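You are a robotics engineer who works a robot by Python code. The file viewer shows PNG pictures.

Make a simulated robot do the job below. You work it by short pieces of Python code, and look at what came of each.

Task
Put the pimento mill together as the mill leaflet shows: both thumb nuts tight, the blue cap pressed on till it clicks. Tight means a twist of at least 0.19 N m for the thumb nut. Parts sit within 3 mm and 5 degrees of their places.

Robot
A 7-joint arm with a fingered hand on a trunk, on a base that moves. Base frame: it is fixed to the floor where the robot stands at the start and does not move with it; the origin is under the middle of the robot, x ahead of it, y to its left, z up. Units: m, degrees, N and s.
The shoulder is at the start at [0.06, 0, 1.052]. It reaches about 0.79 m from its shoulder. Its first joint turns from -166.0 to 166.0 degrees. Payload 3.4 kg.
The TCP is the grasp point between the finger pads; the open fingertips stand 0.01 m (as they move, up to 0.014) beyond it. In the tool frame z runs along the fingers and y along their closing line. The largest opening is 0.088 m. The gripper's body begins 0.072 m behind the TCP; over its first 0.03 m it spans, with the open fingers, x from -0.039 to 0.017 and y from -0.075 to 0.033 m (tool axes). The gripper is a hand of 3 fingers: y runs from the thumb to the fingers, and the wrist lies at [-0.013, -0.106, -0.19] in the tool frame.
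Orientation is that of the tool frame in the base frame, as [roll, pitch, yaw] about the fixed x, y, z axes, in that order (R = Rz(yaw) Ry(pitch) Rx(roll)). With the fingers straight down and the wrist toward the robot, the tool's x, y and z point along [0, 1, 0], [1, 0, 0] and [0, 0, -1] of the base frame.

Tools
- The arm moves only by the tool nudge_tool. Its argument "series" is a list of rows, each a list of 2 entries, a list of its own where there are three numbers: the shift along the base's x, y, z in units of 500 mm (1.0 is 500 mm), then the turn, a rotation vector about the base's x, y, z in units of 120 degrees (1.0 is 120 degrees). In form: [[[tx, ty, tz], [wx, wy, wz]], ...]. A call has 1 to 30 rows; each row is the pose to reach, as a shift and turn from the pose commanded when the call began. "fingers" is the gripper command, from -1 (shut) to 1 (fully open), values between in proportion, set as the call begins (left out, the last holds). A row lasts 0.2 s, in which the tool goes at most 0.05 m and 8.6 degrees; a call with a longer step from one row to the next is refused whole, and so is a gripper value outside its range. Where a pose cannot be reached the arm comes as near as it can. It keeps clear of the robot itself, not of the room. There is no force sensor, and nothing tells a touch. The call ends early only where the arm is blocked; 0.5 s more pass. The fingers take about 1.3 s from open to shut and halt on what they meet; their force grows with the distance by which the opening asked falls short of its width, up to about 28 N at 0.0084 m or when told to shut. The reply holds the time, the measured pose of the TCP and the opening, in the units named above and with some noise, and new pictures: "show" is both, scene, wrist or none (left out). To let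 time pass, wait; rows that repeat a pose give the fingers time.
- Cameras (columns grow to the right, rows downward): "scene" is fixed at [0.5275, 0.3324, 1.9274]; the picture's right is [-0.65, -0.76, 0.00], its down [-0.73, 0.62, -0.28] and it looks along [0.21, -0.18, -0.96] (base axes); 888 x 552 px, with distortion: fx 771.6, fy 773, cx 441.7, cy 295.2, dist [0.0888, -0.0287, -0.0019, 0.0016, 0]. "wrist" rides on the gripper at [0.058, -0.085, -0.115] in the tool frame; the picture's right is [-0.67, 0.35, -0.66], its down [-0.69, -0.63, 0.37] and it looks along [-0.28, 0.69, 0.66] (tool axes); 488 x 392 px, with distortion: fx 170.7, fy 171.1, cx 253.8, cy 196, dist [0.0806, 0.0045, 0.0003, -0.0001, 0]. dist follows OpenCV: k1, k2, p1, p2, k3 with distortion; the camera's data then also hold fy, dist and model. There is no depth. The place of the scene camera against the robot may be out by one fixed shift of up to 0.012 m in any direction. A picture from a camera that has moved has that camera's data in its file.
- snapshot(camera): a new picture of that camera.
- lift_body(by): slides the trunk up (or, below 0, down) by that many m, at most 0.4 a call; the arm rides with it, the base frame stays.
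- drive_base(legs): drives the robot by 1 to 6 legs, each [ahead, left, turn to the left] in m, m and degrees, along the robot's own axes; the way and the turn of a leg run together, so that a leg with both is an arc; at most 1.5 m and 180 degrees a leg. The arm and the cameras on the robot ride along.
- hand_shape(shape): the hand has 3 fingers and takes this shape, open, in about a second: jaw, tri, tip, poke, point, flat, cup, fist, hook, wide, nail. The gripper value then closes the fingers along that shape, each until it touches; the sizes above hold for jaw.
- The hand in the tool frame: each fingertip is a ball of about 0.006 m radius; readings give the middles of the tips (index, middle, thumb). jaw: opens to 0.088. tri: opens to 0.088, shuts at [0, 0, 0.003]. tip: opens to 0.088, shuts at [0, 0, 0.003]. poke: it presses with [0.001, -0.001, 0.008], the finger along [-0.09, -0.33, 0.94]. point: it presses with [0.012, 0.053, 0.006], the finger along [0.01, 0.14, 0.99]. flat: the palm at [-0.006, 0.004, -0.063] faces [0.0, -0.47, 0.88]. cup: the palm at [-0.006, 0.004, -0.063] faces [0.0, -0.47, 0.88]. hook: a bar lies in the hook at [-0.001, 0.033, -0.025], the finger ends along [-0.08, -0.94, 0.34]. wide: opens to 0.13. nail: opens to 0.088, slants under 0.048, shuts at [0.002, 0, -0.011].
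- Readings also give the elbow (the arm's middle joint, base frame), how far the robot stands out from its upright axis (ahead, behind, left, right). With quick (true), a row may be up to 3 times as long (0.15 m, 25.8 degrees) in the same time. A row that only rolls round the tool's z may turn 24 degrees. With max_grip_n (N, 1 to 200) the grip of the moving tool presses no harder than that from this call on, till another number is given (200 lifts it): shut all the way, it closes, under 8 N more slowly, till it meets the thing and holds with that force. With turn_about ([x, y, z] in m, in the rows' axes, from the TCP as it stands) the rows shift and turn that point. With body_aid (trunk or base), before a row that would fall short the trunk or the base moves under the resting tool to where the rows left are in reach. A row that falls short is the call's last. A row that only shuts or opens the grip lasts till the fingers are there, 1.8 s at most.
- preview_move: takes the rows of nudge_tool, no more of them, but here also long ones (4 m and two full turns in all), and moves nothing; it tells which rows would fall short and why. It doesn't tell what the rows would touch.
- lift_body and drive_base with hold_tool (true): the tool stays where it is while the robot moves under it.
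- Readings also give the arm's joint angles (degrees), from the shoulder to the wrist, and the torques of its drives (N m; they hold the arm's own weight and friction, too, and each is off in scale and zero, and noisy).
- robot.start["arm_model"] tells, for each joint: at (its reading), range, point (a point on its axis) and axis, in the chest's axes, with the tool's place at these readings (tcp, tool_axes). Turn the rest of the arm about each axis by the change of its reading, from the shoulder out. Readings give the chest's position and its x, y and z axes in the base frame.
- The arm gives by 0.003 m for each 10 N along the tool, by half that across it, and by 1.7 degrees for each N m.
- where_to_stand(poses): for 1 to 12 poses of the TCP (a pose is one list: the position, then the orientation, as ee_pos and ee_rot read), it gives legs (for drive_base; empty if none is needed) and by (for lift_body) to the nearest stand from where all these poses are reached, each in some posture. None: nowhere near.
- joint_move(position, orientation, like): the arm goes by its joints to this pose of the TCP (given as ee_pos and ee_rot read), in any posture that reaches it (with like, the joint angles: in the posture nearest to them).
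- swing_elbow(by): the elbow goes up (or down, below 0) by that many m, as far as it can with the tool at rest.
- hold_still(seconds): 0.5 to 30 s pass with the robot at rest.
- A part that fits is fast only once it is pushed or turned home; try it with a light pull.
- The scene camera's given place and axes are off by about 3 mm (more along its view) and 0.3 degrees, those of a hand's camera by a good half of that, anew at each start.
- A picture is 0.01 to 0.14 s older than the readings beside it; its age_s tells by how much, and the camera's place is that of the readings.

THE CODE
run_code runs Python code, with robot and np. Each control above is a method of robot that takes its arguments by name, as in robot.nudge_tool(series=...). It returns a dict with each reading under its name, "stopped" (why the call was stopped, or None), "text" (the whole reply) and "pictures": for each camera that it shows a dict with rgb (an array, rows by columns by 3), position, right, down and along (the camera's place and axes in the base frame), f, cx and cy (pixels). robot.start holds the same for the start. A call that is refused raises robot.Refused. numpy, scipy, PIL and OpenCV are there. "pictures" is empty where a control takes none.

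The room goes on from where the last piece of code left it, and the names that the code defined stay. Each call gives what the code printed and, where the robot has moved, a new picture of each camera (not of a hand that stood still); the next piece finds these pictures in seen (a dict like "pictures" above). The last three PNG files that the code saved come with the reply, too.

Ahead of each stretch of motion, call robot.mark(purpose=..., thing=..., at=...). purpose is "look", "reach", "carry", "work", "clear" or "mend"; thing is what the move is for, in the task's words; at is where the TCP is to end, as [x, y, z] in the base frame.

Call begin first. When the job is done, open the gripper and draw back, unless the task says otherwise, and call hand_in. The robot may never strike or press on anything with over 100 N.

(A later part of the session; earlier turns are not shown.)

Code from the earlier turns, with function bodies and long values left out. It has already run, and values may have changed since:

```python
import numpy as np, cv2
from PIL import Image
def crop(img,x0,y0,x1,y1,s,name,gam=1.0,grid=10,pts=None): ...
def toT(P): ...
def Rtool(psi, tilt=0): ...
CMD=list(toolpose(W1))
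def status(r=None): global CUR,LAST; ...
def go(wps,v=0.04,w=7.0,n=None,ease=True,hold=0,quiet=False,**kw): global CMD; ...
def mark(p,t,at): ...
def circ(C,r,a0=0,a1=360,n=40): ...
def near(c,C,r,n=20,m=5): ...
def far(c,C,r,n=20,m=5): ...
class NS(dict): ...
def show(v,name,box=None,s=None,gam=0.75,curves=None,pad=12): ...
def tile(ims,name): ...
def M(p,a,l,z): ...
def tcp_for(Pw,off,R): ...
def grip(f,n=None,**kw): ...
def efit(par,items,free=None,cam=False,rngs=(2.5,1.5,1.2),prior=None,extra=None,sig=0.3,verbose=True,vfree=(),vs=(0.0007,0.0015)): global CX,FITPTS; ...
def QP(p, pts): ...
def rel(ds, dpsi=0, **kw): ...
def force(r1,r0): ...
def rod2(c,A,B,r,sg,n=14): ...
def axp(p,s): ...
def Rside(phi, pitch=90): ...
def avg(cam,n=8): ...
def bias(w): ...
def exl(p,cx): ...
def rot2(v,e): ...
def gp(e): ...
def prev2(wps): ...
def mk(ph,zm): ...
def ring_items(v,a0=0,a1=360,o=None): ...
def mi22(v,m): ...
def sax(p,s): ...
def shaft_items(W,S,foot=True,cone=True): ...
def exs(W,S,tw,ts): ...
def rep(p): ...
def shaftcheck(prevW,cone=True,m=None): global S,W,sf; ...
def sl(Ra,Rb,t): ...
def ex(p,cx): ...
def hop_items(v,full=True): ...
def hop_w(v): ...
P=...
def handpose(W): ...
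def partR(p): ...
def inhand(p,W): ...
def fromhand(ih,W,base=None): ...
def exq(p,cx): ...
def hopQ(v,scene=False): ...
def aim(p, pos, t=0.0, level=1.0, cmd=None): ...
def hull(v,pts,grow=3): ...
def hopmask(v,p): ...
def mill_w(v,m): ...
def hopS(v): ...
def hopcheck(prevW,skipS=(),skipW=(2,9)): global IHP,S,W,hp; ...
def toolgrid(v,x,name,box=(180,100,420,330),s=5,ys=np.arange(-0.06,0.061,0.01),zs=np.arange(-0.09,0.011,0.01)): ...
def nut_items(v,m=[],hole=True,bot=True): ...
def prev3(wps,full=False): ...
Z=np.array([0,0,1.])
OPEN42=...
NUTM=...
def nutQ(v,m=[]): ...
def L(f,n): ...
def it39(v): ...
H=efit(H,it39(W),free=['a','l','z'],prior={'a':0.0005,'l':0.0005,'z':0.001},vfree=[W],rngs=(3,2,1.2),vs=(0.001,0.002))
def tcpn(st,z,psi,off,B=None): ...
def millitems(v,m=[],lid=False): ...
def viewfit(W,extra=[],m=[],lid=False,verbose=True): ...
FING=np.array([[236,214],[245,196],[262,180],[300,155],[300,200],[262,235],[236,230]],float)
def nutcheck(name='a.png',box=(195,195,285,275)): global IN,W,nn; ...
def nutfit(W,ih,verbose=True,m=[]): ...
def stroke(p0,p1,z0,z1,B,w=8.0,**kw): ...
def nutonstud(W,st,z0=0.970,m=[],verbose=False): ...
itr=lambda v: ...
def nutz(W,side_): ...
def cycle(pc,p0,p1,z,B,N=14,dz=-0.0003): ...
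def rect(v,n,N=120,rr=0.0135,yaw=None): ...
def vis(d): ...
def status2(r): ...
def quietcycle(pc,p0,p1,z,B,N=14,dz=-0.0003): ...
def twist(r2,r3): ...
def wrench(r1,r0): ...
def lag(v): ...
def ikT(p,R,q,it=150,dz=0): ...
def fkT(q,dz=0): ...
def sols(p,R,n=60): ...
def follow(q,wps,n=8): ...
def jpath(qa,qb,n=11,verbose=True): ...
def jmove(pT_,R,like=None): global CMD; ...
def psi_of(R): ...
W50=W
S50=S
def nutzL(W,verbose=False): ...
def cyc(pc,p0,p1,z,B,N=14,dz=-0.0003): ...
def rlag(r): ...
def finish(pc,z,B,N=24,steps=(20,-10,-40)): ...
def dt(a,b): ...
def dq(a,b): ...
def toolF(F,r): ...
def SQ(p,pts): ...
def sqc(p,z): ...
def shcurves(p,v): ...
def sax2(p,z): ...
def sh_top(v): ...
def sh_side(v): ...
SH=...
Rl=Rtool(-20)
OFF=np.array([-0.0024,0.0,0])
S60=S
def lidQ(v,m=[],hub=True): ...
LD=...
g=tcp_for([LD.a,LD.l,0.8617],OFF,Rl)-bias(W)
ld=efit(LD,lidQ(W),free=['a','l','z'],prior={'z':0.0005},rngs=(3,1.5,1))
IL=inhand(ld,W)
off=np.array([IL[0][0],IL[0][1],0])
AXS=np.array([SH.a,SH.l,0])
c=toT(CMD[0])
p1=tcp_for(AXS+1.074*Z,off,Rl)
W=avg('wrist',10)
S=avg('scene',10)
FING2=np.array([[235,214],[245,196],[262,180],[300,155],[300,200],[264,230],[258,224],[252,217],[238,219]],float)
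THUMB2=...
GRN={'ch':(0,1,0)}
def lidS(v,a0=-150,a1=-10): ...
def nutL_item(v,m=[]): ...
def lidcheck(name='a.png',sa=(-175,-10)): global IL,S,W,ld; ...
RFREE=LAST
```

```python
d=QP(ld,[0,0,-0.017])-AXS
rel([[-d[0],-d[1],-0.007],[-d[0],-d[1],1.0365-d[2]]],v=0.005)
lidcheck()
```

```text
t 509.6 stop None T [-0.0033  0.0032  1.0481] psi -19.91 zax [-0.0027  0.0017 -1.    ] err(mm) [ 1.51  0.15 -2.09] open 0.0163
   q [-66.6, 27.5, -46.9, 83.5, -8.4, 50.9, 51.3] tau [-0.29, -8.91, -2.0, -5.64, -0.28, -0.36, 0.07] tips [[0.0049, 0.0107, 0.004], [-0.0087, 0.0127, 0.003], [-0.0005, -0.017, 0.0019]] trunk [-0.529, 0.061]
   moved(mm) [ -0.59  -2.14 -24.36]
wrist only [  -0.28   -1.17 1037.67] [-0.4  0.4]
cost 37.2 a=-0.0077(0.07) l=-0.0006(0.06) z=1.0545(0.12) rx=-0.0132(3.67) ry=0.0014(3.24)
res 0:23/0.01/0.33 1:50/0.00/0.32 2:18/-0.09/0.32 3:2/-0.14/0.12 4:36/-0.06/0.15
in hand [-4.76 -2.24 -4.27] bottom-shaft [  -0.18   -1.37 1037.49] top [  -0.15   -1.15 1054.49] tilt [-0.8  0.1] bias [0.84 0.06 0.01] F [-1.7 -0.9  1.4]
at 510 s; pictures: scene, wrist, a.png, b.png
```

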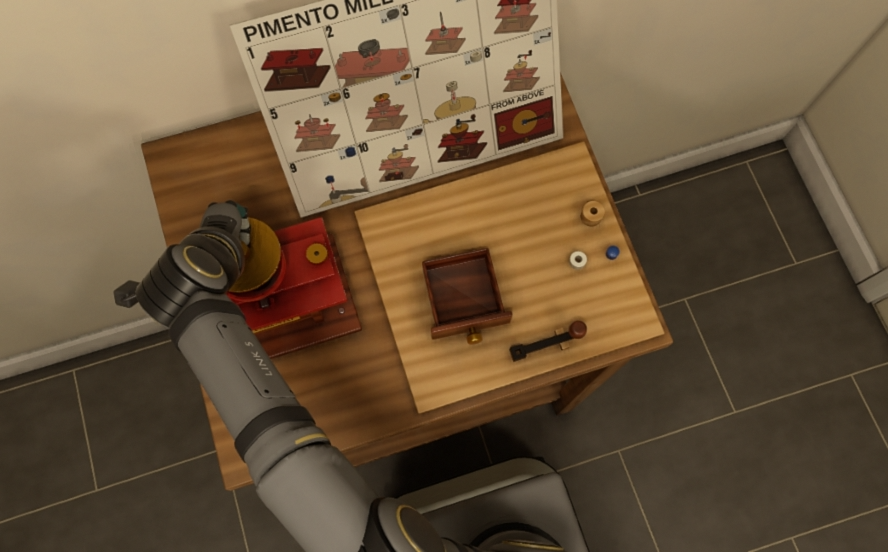

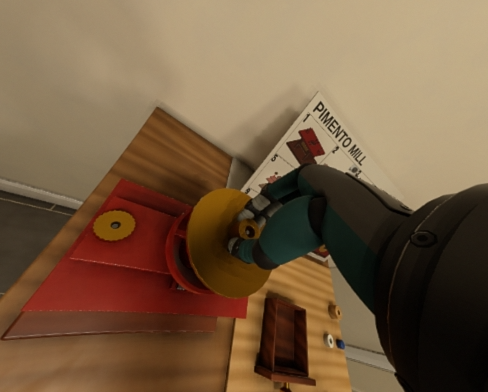

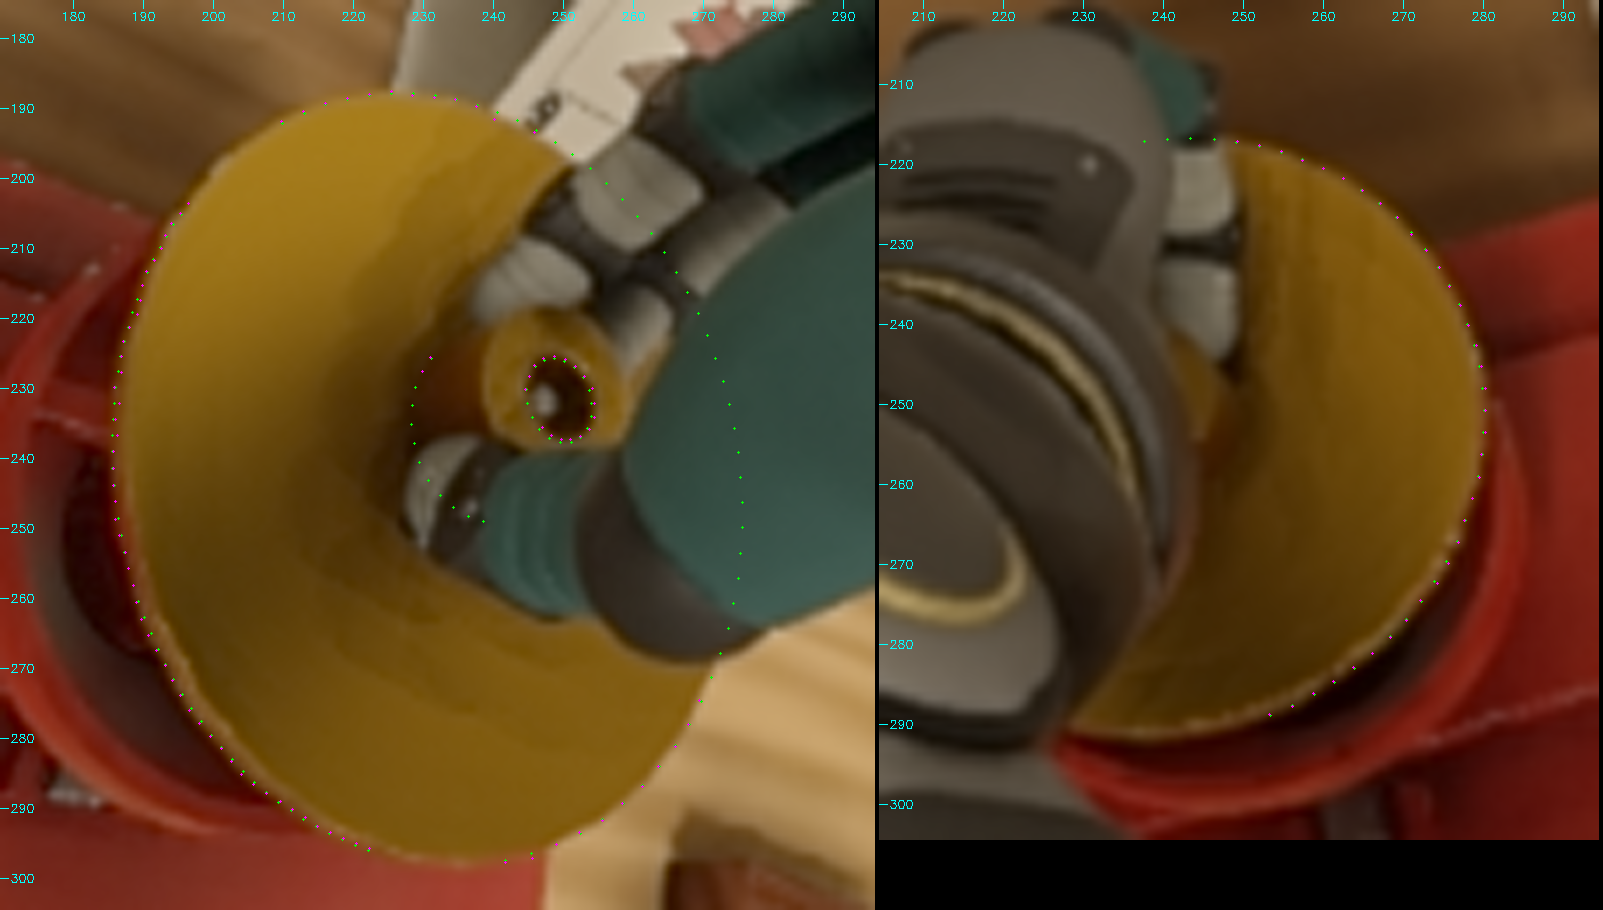

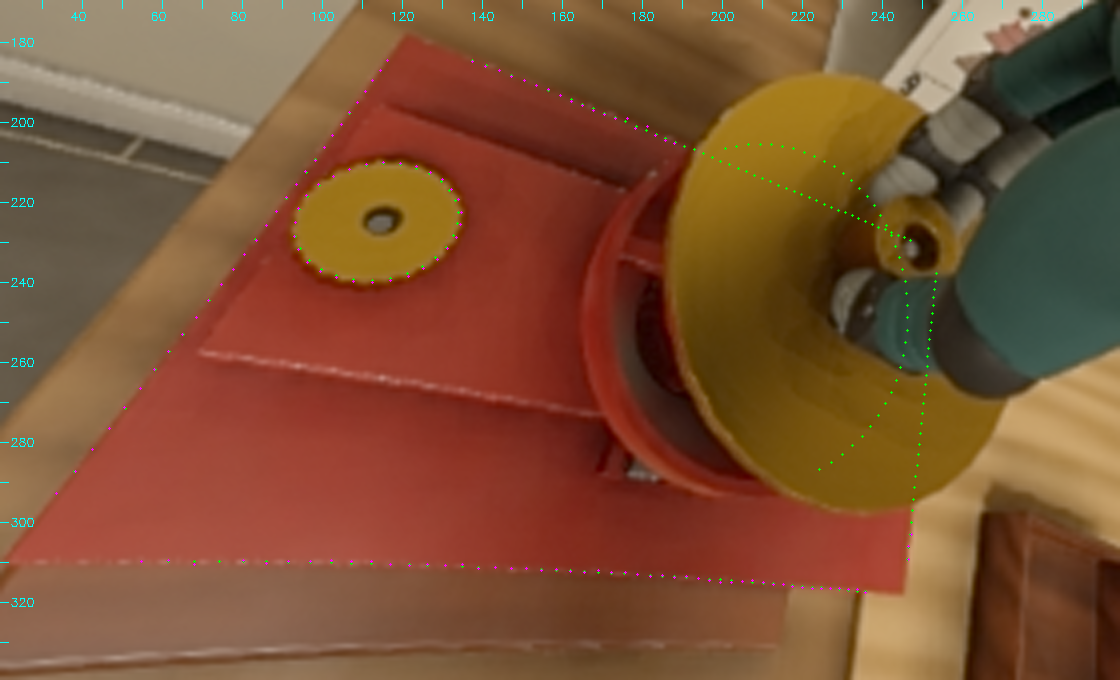

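```python
rel([[0.0001,0.0008,-0.004],[0.0001,0.0009,-0.017]],v=0.005)
F=force(LAST,RFREE)[0]; print(F)
W=avg('wrist',4)
if F[2]<4:
    rel([[0,0,-0.0222]],v=0.005)
lidcheck()
```

```text
t 510.7 stop None T [-0.004   0.004   1.0324] psi -19.95 zax [-0.0026 -0.0011 -1.    ] err(mm) [ 0.75  0.04 -0.85] open 0.0168
   q [-66.8, 28.5, -46.7, 85.7, -8.5, 48.2, 52.5] tau [-0.27, -9.25, -2.3, -5.4, -0.21, -0.4, 0.07] tips [[0.0063, 0.0096, 0.003], [-0.0107, 0.0135, 0.0029], [-0.0004, -0.0157, 0.0017]] trunk [-0.529, 0.061]
   moved(mm) [ -0.65   0.79 -15.76]
[-0.8261 -0.3032  0.8483]
t 512.2 stop None T [-0.0033  0.0032  1.0117] psi -19.96 zax [-0.0006  0.0002 -1.    ] err(mm) [ 1.45 -0.72  0.67] open 0.0167
   q [-66.6, 29.9, -46.3, 88.1, -8.3, 44.9, 53.7] tau [0.12, -8.32, -1.93, -4.46, -0.2, -0.27, 0.06] tips [[0.0063, 0.0096, 0.003], [-0.0107, 0.0135, 0.0029], [-0.0004, -0.0157, 0.0017]] trunk [-0.529, 0.061]
   moved(mm) [  0.69  -0.75 -20.68]
wrist only [  0.49  -0.68 999.62] [0.9 0.3]
cost 28.3 a=-0.0070(0.07) l=-0.0005(0.06) z=1.0165(0.13) rx=0.0087(3.54) ry=-0.0000(3.02)
res 0:23/-0.04/0.19 1:50/-0.05/0.25 2:10/-0.43/0.30 3:2/0.77/0.20 4:34/-0.02/0.22
in hand [-5.27 -1.93 -5.18] bottom-shaft [  0.6   -0.88 999.48] top [   0.6    -1.03 1016.48] tilt [ 0.5 -0. ] bias [ 1.36 -0.13  0.3 ] F [-1.4  0.   3.5]
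at 512 s; pictures: scene, wrist, a.png, b.png
```

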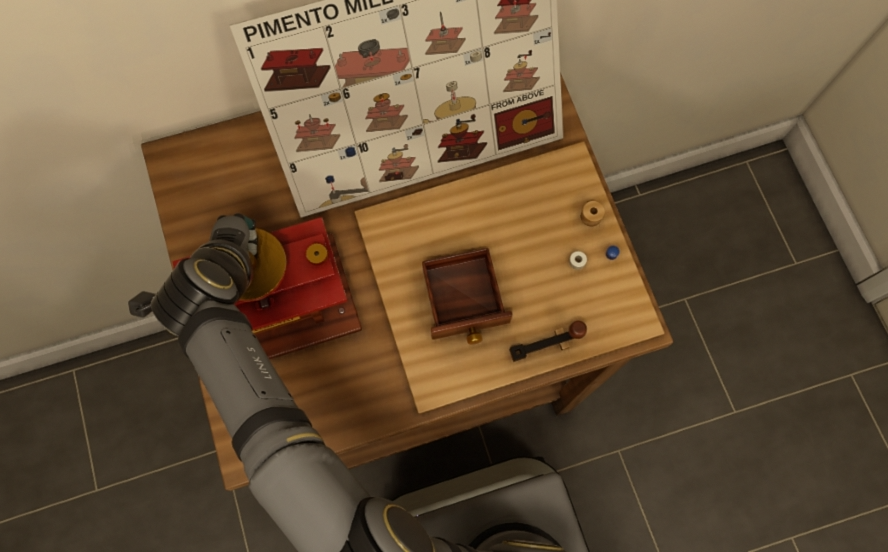

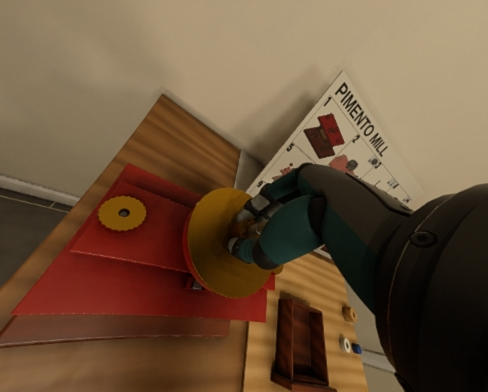

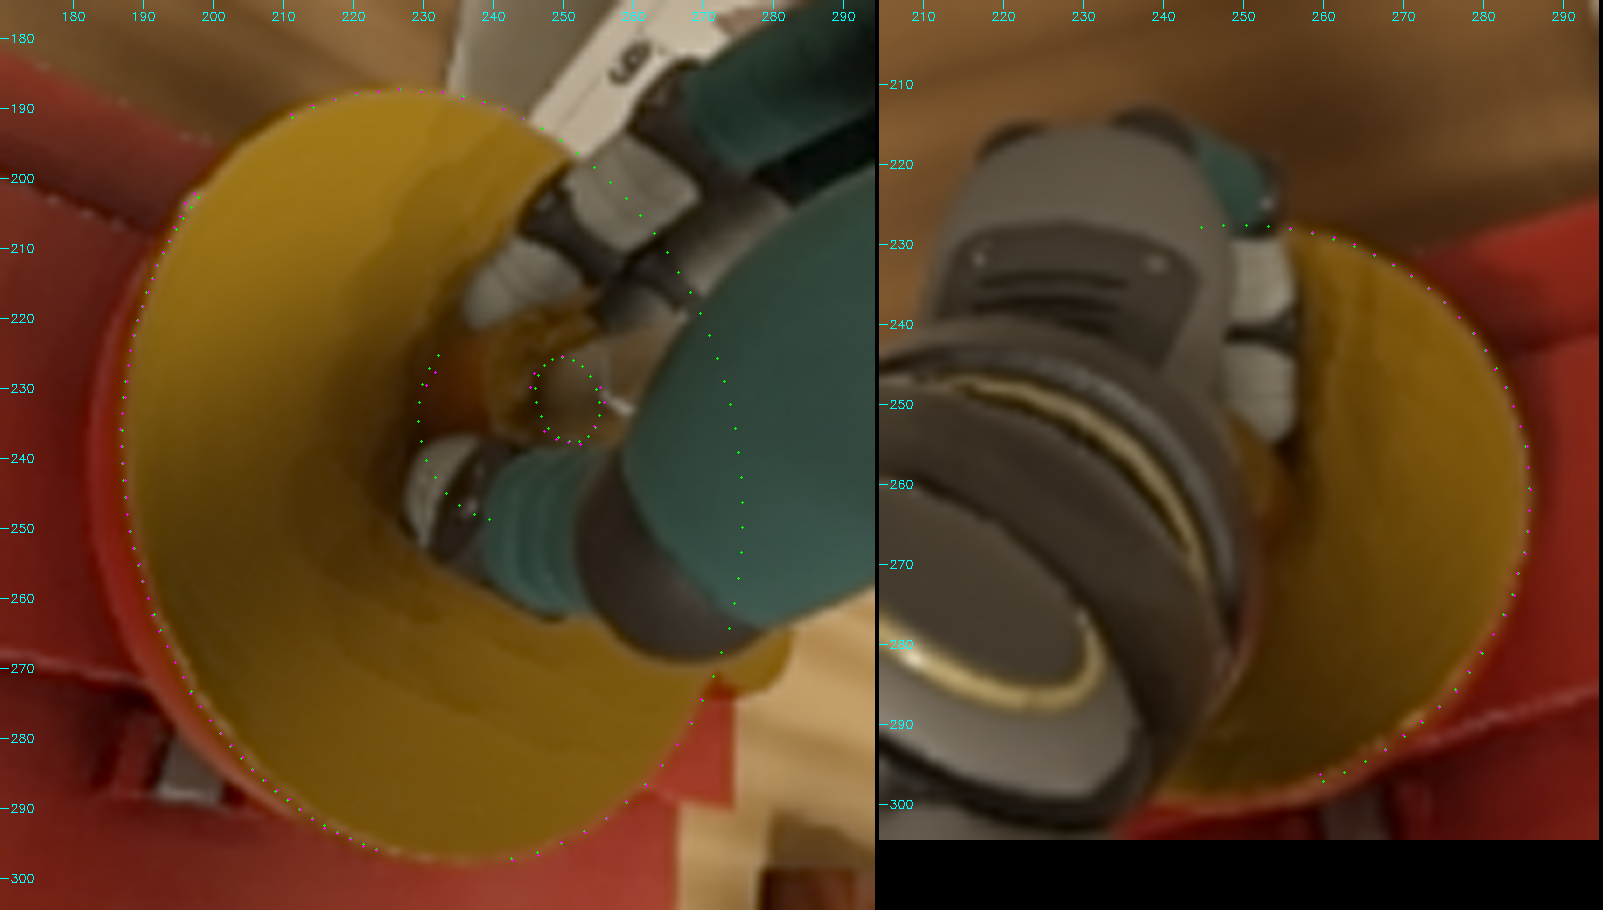

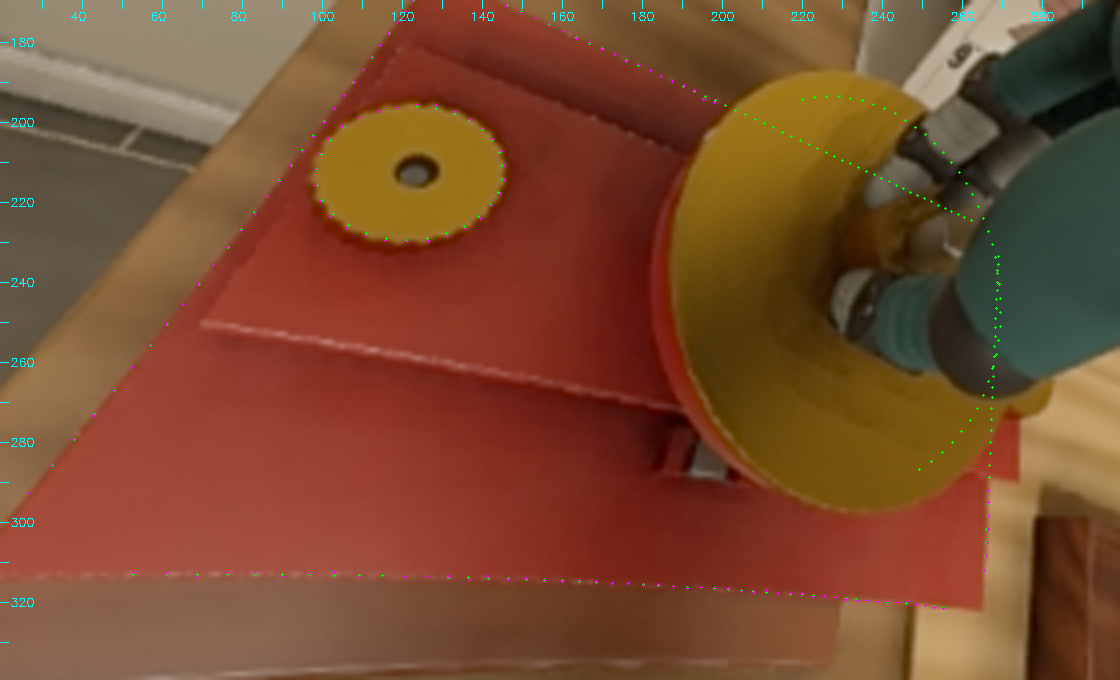

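```python
c=toT(CMD[0]); Rs=Rtool(-12)
gs=tcp_for([P.sa,P.sl2,0.8588],OFF,Rs)
mark('clear','brass lid',c+0.065*Z)
grip(-0.17)
wp=[(c+0.035*Z,Rl),(c+[-0.002,-0.004,0.066],Rl),([-0.025,-0.10,1.078],-18),([-0.08,-0.39,0.96],-13),(gs+0.025*Z,Rs)]
print(prev3(wp+[(gs,Rs)]))
mark('reach','white spacer',gs)
go(wp,v=0.045)
W=avg('wrist',10); S=avg('scene',10); W65=W; S65=S; W['mask']=[OPEN42+[1,-2]]; W['d']=np.zeros(6)
SP=NS(dict(a=P.sa,l=P.sl2,z=P.sz,r=0.012,rh=0.0053,h=0.0125,rx=0,ry=0,t=0))
def spQ(v,m=[]):
    o={'mask':m,'ch':(0,0,1),'minG':3}; loc=lambda p,q:QP(p,q-[p.a,p.l,p.z])
    return [(v,lambda p,c:loc(p,far(c,(p.a,p.l,p.z),p.r,26,5)),o),(v,lambda p,c:loc(p,near(c,(p.a,p.l,p.z-p.h),p.r,20,15)),o),(v,lambda p,c:QP(p,circ((0,0,0),p.rh,0,360,20)),{**o,'minG':2}),(v,lambda p,c:loc(p,near(c,(p.a,p.l,p.z),p.r,16,30)),{**o,'w':.4})]
W50['mask']=[OPEN42]
SP=efit(SP,spQ(W)+spQ(W50)+[(S50 if False else S60,lambda p,c:circ((p.a,p.l,p.z),p.rh,0,360,4),{'w':0.0})][:0],free=['a','l','z','r','rh','h'],prior={'z':0.0007,'h':0.0007},rngs=(3,1.5,1))
show(W,'a.png',(190,180,300,290),9,0.65); crop(S,160,200,360,360,5,'b.png',0.8); print(bias(W)*1e3)
```

```text
t 513.9 stop None T [-0.0043  0.0044  1.0109] psi -19.98 zax [-0.0008  0.0022 -1.    ] err(mm) [ 0.44  0.52 -0.12] open 0.0326
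   q [-66.7, 29.8, -46.3, 88.2, -8.4, 44.9, 53.8] tau [-0.24, -8.13, -2.12, -4.42, -0.19, -0.2, 0.07] tips [[0.005, 0.0219, 0.0026], [-0.0091, 0.0208, 0.0025], [0.0007, -0.0166, 0.0014]] trunk [-0.529, 0.061]
every row is in reach
t 518.8 stop None T [-0.0898 -0.4391  0.8831] psi -11.97 zax [ 0.0019  0.0015 -1.    ] err(mm) [ 0.67 -1.49 -0.75] open 0.0364
   q [-95.4, -33.4, -127.6, 116.5, -37.7, 10.6, 2.1] tau [-0.69, 8.73, 3.17, -3.85, 0.04, -0.5, 0.11] tips [[0.0053, 0.0241, 0.0042], [-0.0084, 0.0239, 0.003], [0.0005, -0.0255, 0.0035]] trunk [-0.529, 0.061]
cost 22.7 a=-0.0918(0.23) l=-0.4399(0.19) z=0.8619(0.39) r=0.0117(0.09) rh=0.0053(0.08) h=0.0103(0.30)
res 0:21/-0.08/0.07 1:17/0.08/0.39 2:20/-0.03/0.10 3:14/-0.19/0.07 4:26/0.04/0.10 5:13/0.38/0.32 6:20/0.07/0.17 7:16/-0.32/0.07
[ 0.6702 -1.4925 -0.7483]
at 519 s; pictures: scene, wrist, a.png, b.png
```

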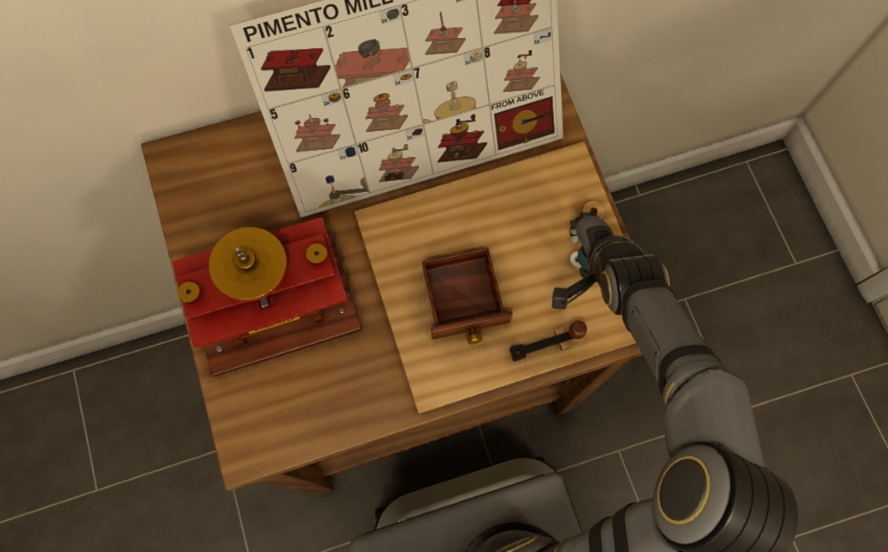

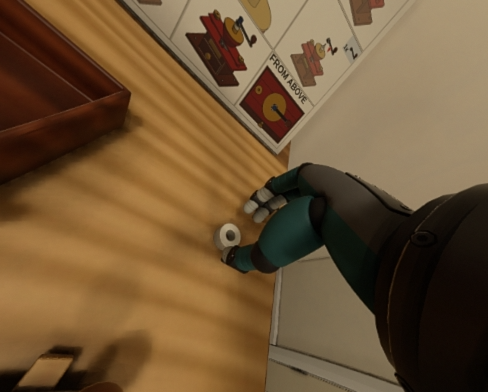

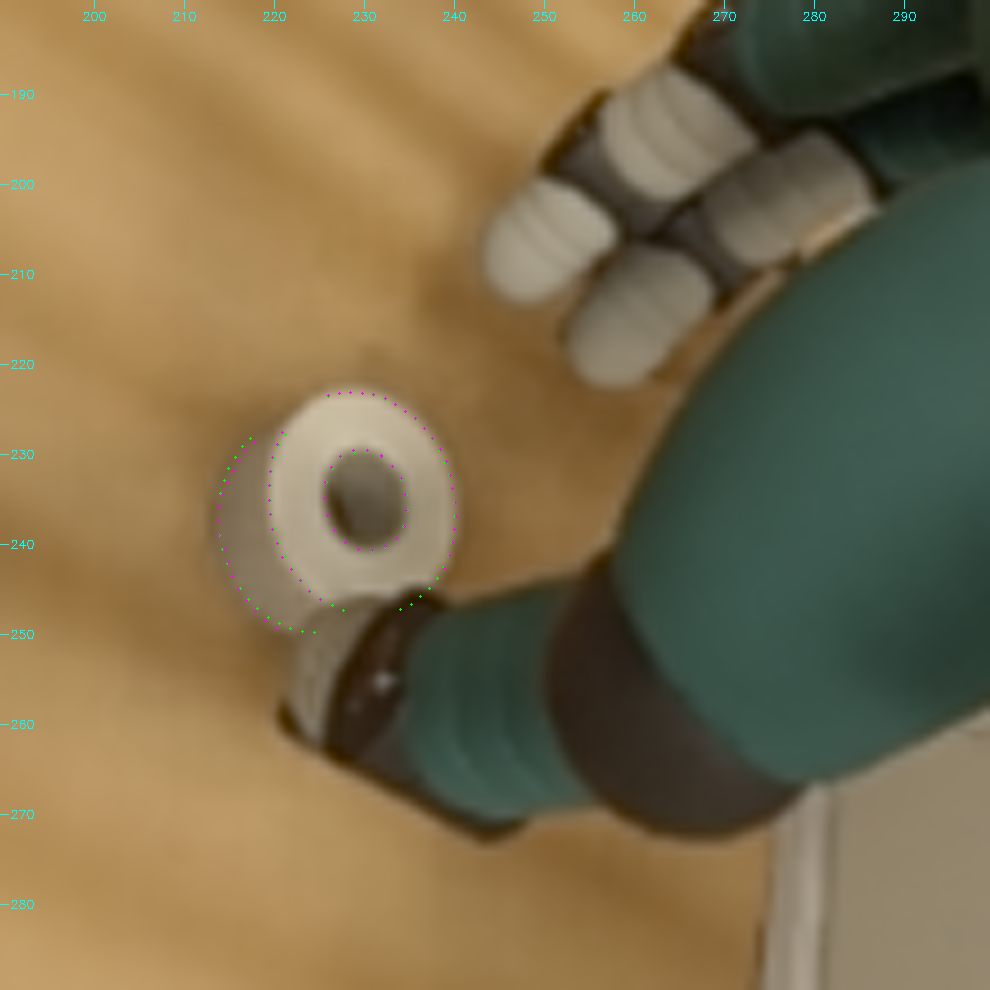

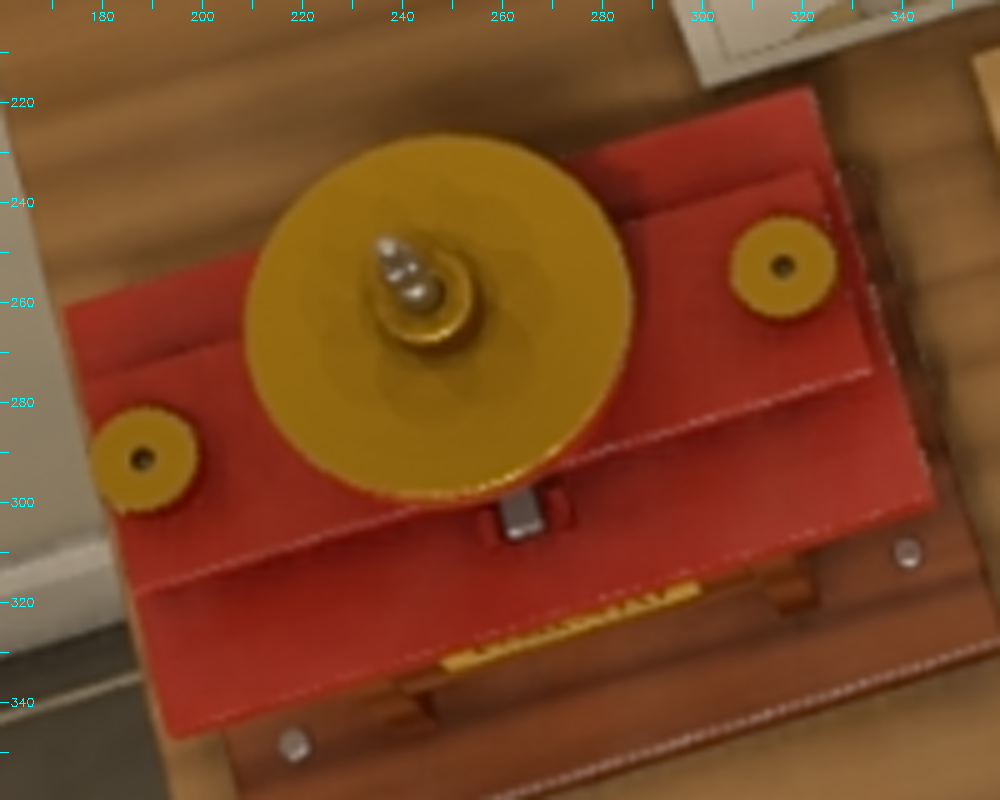

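```python
g=tcp_for([-0.0914,-0.4400,0.8595],[-0.002,-0.0005,0],Rs)-np.array([0.0006,-0.0011,-0.0006])
go([(g,Rs)],v=0.015)
grip(-1,7)
W=avg('wrist',10); W66=W; W['mask']=[THUMB2,FING2]; W['d']=np.zeros(6)
SP.update(z=0.8612,h=0.011)
sp=efit(SP,spQ(W),free=['a','l','z'],prior={'z':0.0005},rngs=(3,1.5,1)); IS=inhand(sp,W); print(IS[0]*1e3)
show(W,'a.png',(205,195,285,275),11,0.65)
off=np.array([IS[0][0],IS[0][1],0]); c=toT(CMD[0]); Rm=Rtool(-20); p1=tcp_for(AXS+1.069*Z,off,Rm)
wp=[(c+0.03*Z,Rs),([-0.08,-0.39,0.96],-13),([-0.03,-0.17,1.065],-18),([p1[0],-0.035,1.078],Rm),(p1,Rm)]
print(prev3(wp+[(p1-0.045*Z,Rm)]), prev2(wp))
```

```text
t 519.8 stop None T [-0.0898 -0.4379  0.8602] psi -11.88 zax [ 0.0014 -0.     -1.    ] err(mm) [ 1.32 -0.83  0.13] open 0.0364
   q [-101.1, -34.7, -134.5, 116.8, -39.6, 6.2, 4.0] tau [-0.54, 9.14, 2.99, -3.7, 0.04, -0.48, 0.06] tips [[0.0053, 0.0241, 0.0042], [-0.0084, 0.0239, 0.003], [0.0005, -0.0255, 0.0035]] trunk [-0.529, 0.061]
t 521.4 stop None T [-0.0901 -0.4379  0.8604] psi -11.89 zax [ 0.0016 -0.0002 -1.    ] err(mm) [ 1.02 -0.88  0.26] open 0.0157
   q [-101.0, -34.6, -134.5, 116.9, -39.6, 6.2, 4.0] tau [-0.07, 8.78, 3.25, -4.03, 0.07, -0.43, 0.07] tips [[0.0053, 0.0122, 0.0037], [-0.0089, 0.0144, 0.0031], [-0.0006, -0.0151, 0.0016]] trunk [-0.529, 0.061]
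cost 12.6 a=-0.0918(0.29) l=-0.4418(0.27) z=0.8610(0.42)
res 0:16/0.13/0.36 1:10/0.07/0.21 2:19/0.03/0.34 3:9/-0.41/0.26
[-4.1364 -0.9211 -0.6818]
every row is in reach (16, 'every row is in reach')
at 521 s; pictures: scene, wrist, a.png
```

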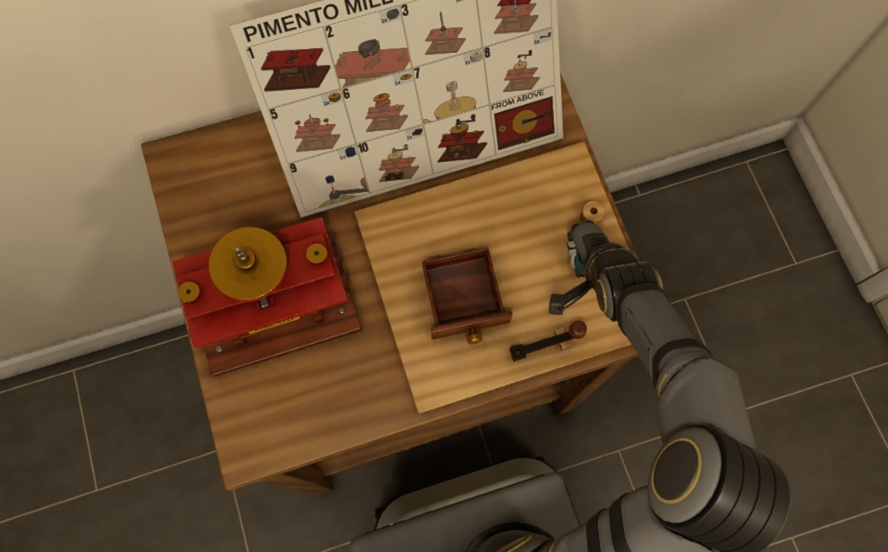

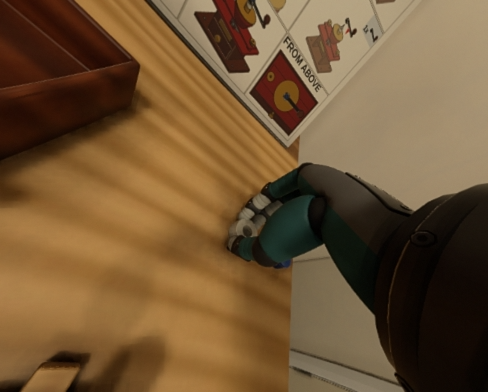

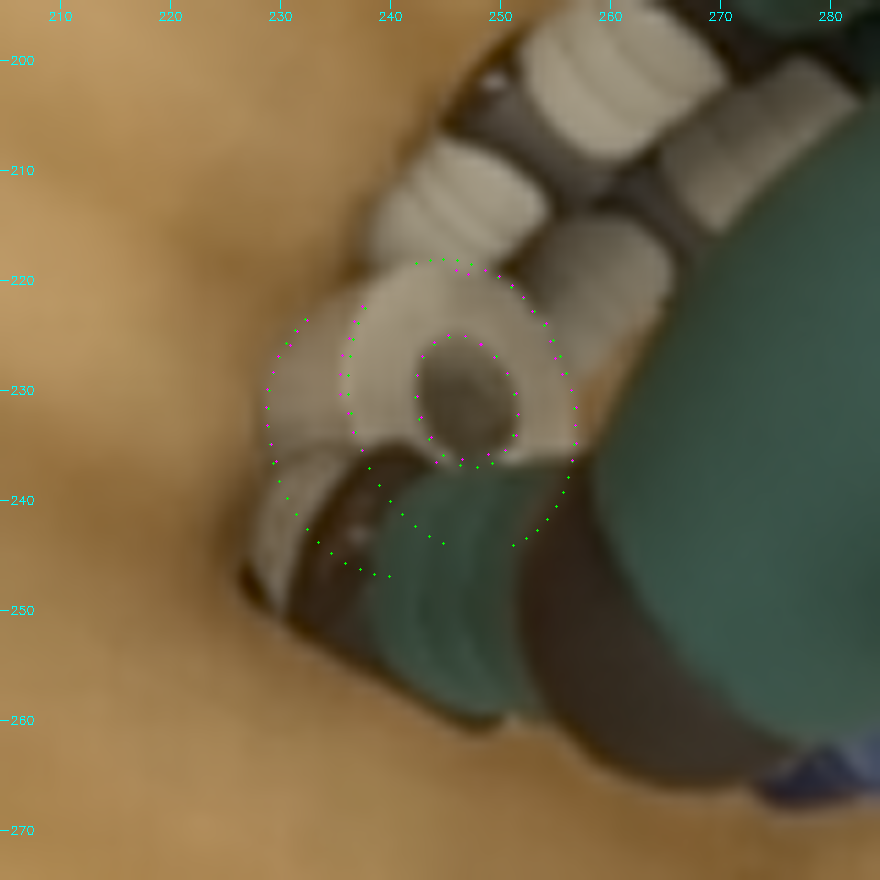

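```python
mark('carry','white spacer',p1-0.042*Z)
go(wp,v=0.04)
THUMB3=np.array([[224,252],[227,238],[234,233.5],[241,233.5],[246,235.5],[256,235],[260,229],[266,221],[283,204],[300,195],[300,155],[488,150],[488,392],[380,392],[322,250],[280,272],[240,270]],float)
FING3=np.array([[235,214],[245,196],[262,180],[300,155],[300,200],[264,228],[259,222],[252,216],[245,220],[238,221]],float)
LIDZ=1.0165
def lid_on(v,m=[]):
    q=NS(LD); q.update(a=SH.a,l=SH.l,z=LIDZ,rx=0,ry=0,t=0); return q
def topview(W,m=[],verbose=False):
    q=lid_on(W); ml=[hull(W,[QP(q,circ((0,0,q.dz),q.r+0.001))])]
    efit(H,millitems(W,m+ml,lid=True)+nutL_item(W,m+ml),free=[],vfree=[W],rngs=(3,1.5,1),vs=(0.001,0.002),verbose=verbose)
def pinQ(v,m,z0=1.043):
    return [(v,lambda p,c,sg=sg:rod2(c,sax2(p,z0),sax2(p,p.zp),p.rp,sg,6),{'mask':m}) for sg in(1,-1)]
def spcheck(name='a.png'):
    global W,S,sp,IS
    W=avg('wrist',8); S=avg('scene',8); W['mask']=[THUMB3,FING3]; W['d']=np.zeros(6)
    topview(W); a=show(W,None,(20,170,300,340),4,0.65)
    s0=fromhand(IS,W,SP); s0['t']=0
    sp=efit(s0,spQ(W),free=['a','l','z','rx','ry'],prior={'a':0.001,'l':0.001,'z':0.0005,'rx':0.04,'ry':0.04},rngs=(2.5,1.5,1),verbose=False)
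    IS=inhand(sp,W)
    print('in hand',np.round(IS[0]*1e3,2),'bottom-shaft',np.round((QP(sp,[0,0,-0.0115])-AXS)*1e3,2),'top',np.round((QP(sp,[0,0,0])-AXS)*1e3,2),'tilt',np.round(np.degrees([sp.rx,sp.ry]),1),'bias',np.round(bias(W)*1e3,2),'F',np.round(force(LAST,RFREE)[0],1))
    cur=[QP(sp,circ((0,0,0),sp.r)),QP(sp,circ((0,0,0),sp.rh,n=20))]+shcurves(SH,W)[:4]+shcurves(SH,W)[8:9]+shcurves(SH,W)[10:]+[circ((SH.a,SH.l,LIDZ),0.012)]
    tile([show(W,None,(190,200,280,275),10,0.65,curves=cur),show(S,None,(215,215,285,285),10,0.8,curves=[QP(sp,circ((0,0,0),sp.r))])],name); Image.fromarray(a).save('b.png')
RFREE=LAST
spcheck()
```

```text
t 525.6 stop None T [-0.0038  0.004   1.0676] psi -19.64 zax [-0.0002  0.0039 -1.    ] err(mm) [ 1.44 -0.11 -1.41] open 0.0147
   q [-69.6, 28.6, -52.2, 80.9, -4.0, 53.4, 47.7] tau [-0.25, -9.28, -2.58, -5.07, -0.24, -0.29, 0.0] tips [[0.0053, 0.0122, 0.0037], [-0.0089, 0.0144, 0.0031], [0.0006, -0.0142, 0.0029]] trunk [-0.529, 0.061]
in hand [-4.65 -1.17 -1.29] bottom-shaft [   0.64    1.57 1058.53] top [   0.5     0.9  1070.01] tilt [ 3.3 -0.7] bias [ 0.88  1.33 -0.26] F [0. 0. 0.]
at 526 s; pictures: scene, wrist, a.png, b.png
```

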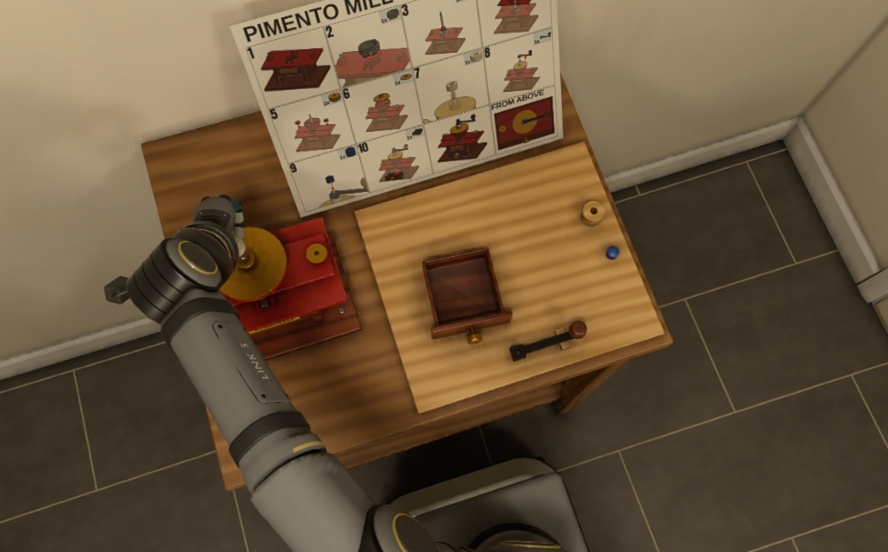

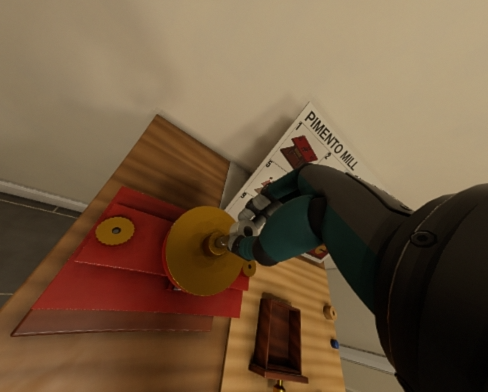

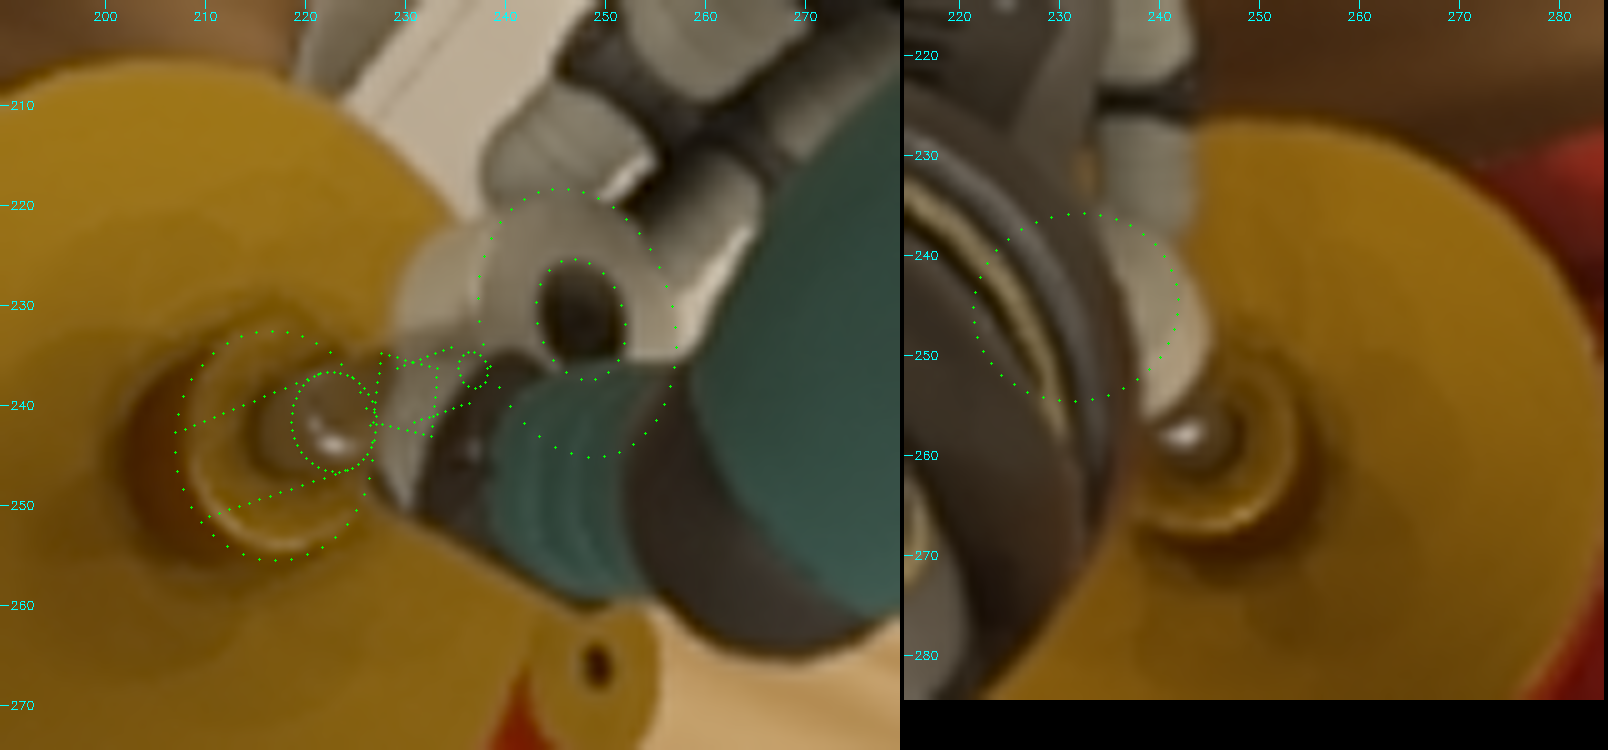

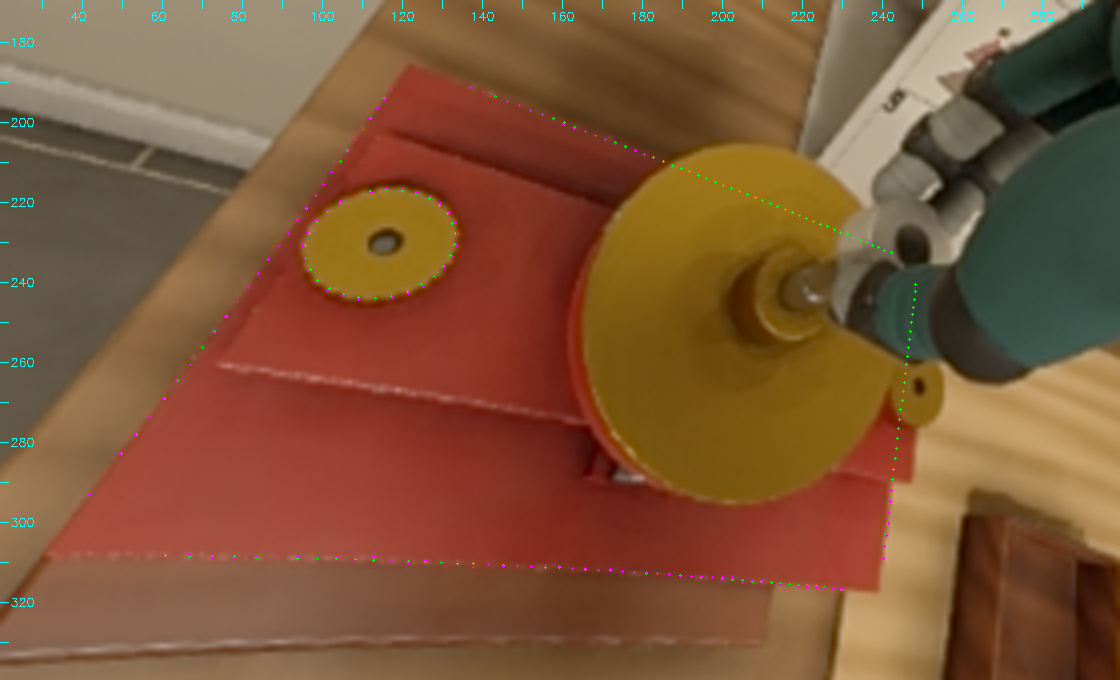

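```python
q=lid_on(W); msp=[hull(W,[QP(sp,circ((0,0,0),sp.r)),QP(sp,circ((0,0,-0.012),sp.r))])]
iw=[(v,f,{**o,'mask':msp,**({'ch':(0.2,1,-1.0)} if i<2 else {})}) for i,(v,f,o) in enumerate(lidQ(W,hub=False))]
q=efit(q,iw+lidS(S65,0,360),free=['a','l','z'],prior={'z':0.001},rngs=(2,1.2)); print('lid-axis',(np.array([q.a,q.l])-AXS[:2])*1e3)
a=show(W,None,(155,195,265,305),6,0.65)
tip=lambda v:show(v,None,(225,238,260,273),18,0.9,curves=[SQ(SH,circ((0,0,SH.zp),SH.rp,n=20)),SQ(SH,circ((0,0,SH.zs),SH.rr,n=20))])
tile([a,tip(S50),tip(S65)],'a.png')
```

```text
cost 33.2 a=-0.0062(0.06) l=-0.0006(0.05) z=1.0171(0.17)
res 0:29/0.15/0.37 1:49/-0.04/0.35 2:40/-0.14/0.09
lid-axis [ 1.4009 -1.1401]
at 526 s; pictures: a.png
```

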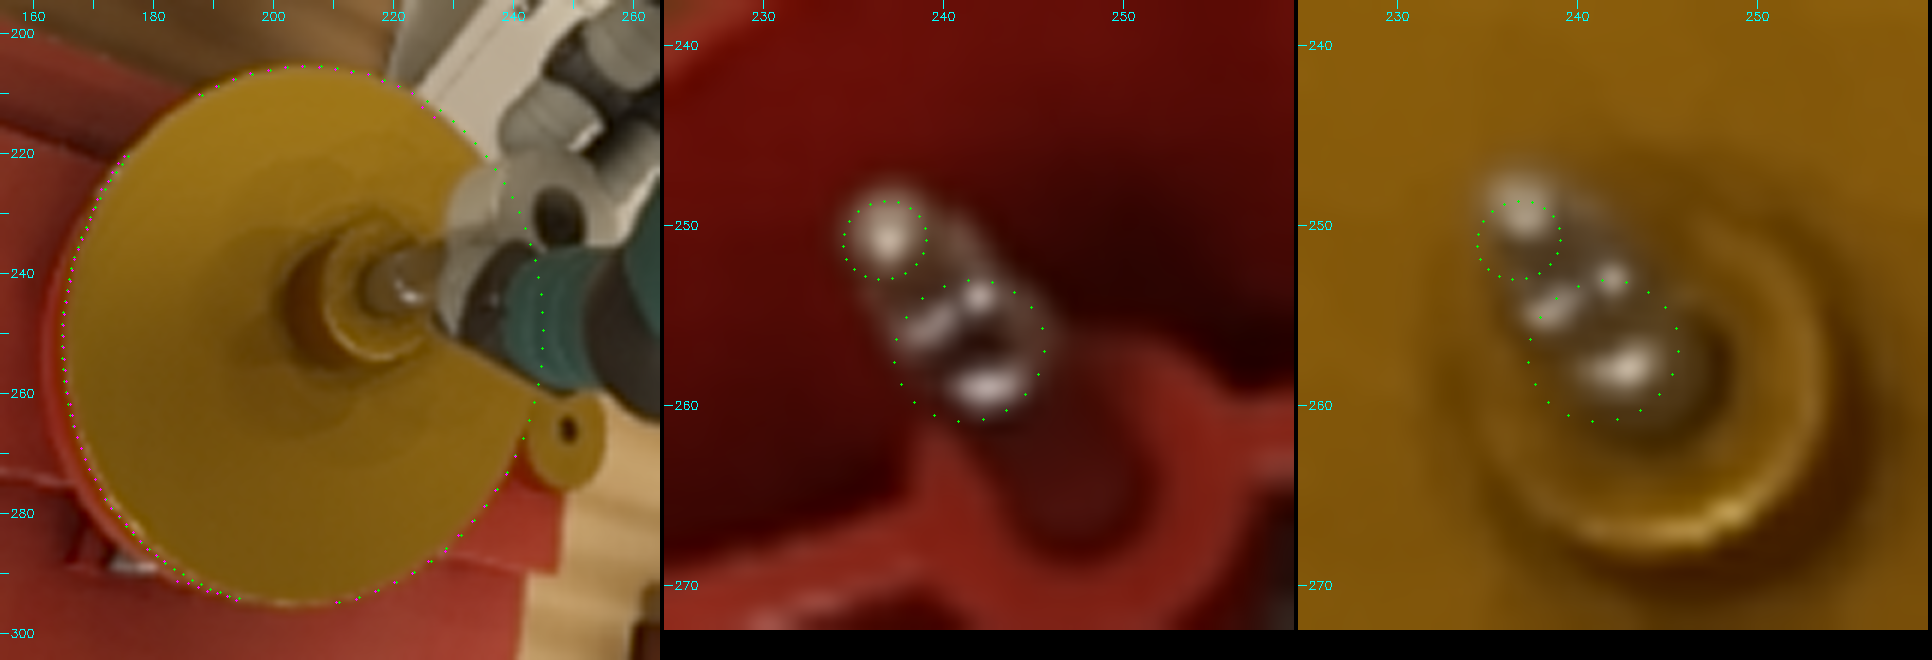

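```python
SH.update(a=-0.0064,l=-0.0001); AXS=np.array([SH.a,SH.l,0]); LIDZ=1.0168
p1,R1=aim(sp,AXS+[0,0.0004,1.0555],sp.t,level=0.6)
go([(p1+0.010*Z,R1),(p1,R1)],v=0.004,w=1.5)
spcheck()
```

```text
t 527.0 stop None T [-0.0031  0.0012  1.0527] psi -20.07 zax [-0.0034 -0.032  -0.9995] err(mm) [ 1.53 -1.73 -1.64] open 0.0146
   q [-69.9, 30.4, -52.3, 82.0, -5.0, 52.3, 48.7] tau [-0.51, -8.73, -2.42, -5.23, -0.21, -0.33, 0.02] tips [[0.005, 0.0119, 0.0043], [-0.0089, 0.0144, 0.0031], [0.0006, -0.0142, 0.0029]] trunk [-0.529, 0.061]
in hand [-4.24 -1.67 -1.78] bottom-shaft [   0.4    -0.64 1044.14] top [   0.07   -0.5  1055.63] tilt [-0.7 -1.7] bias [ 1.3  -0.16 -0.64] F [-1.1 -0.8  1. ]
at 527 s; pictures: scene, wrist, a.png, b.png
```

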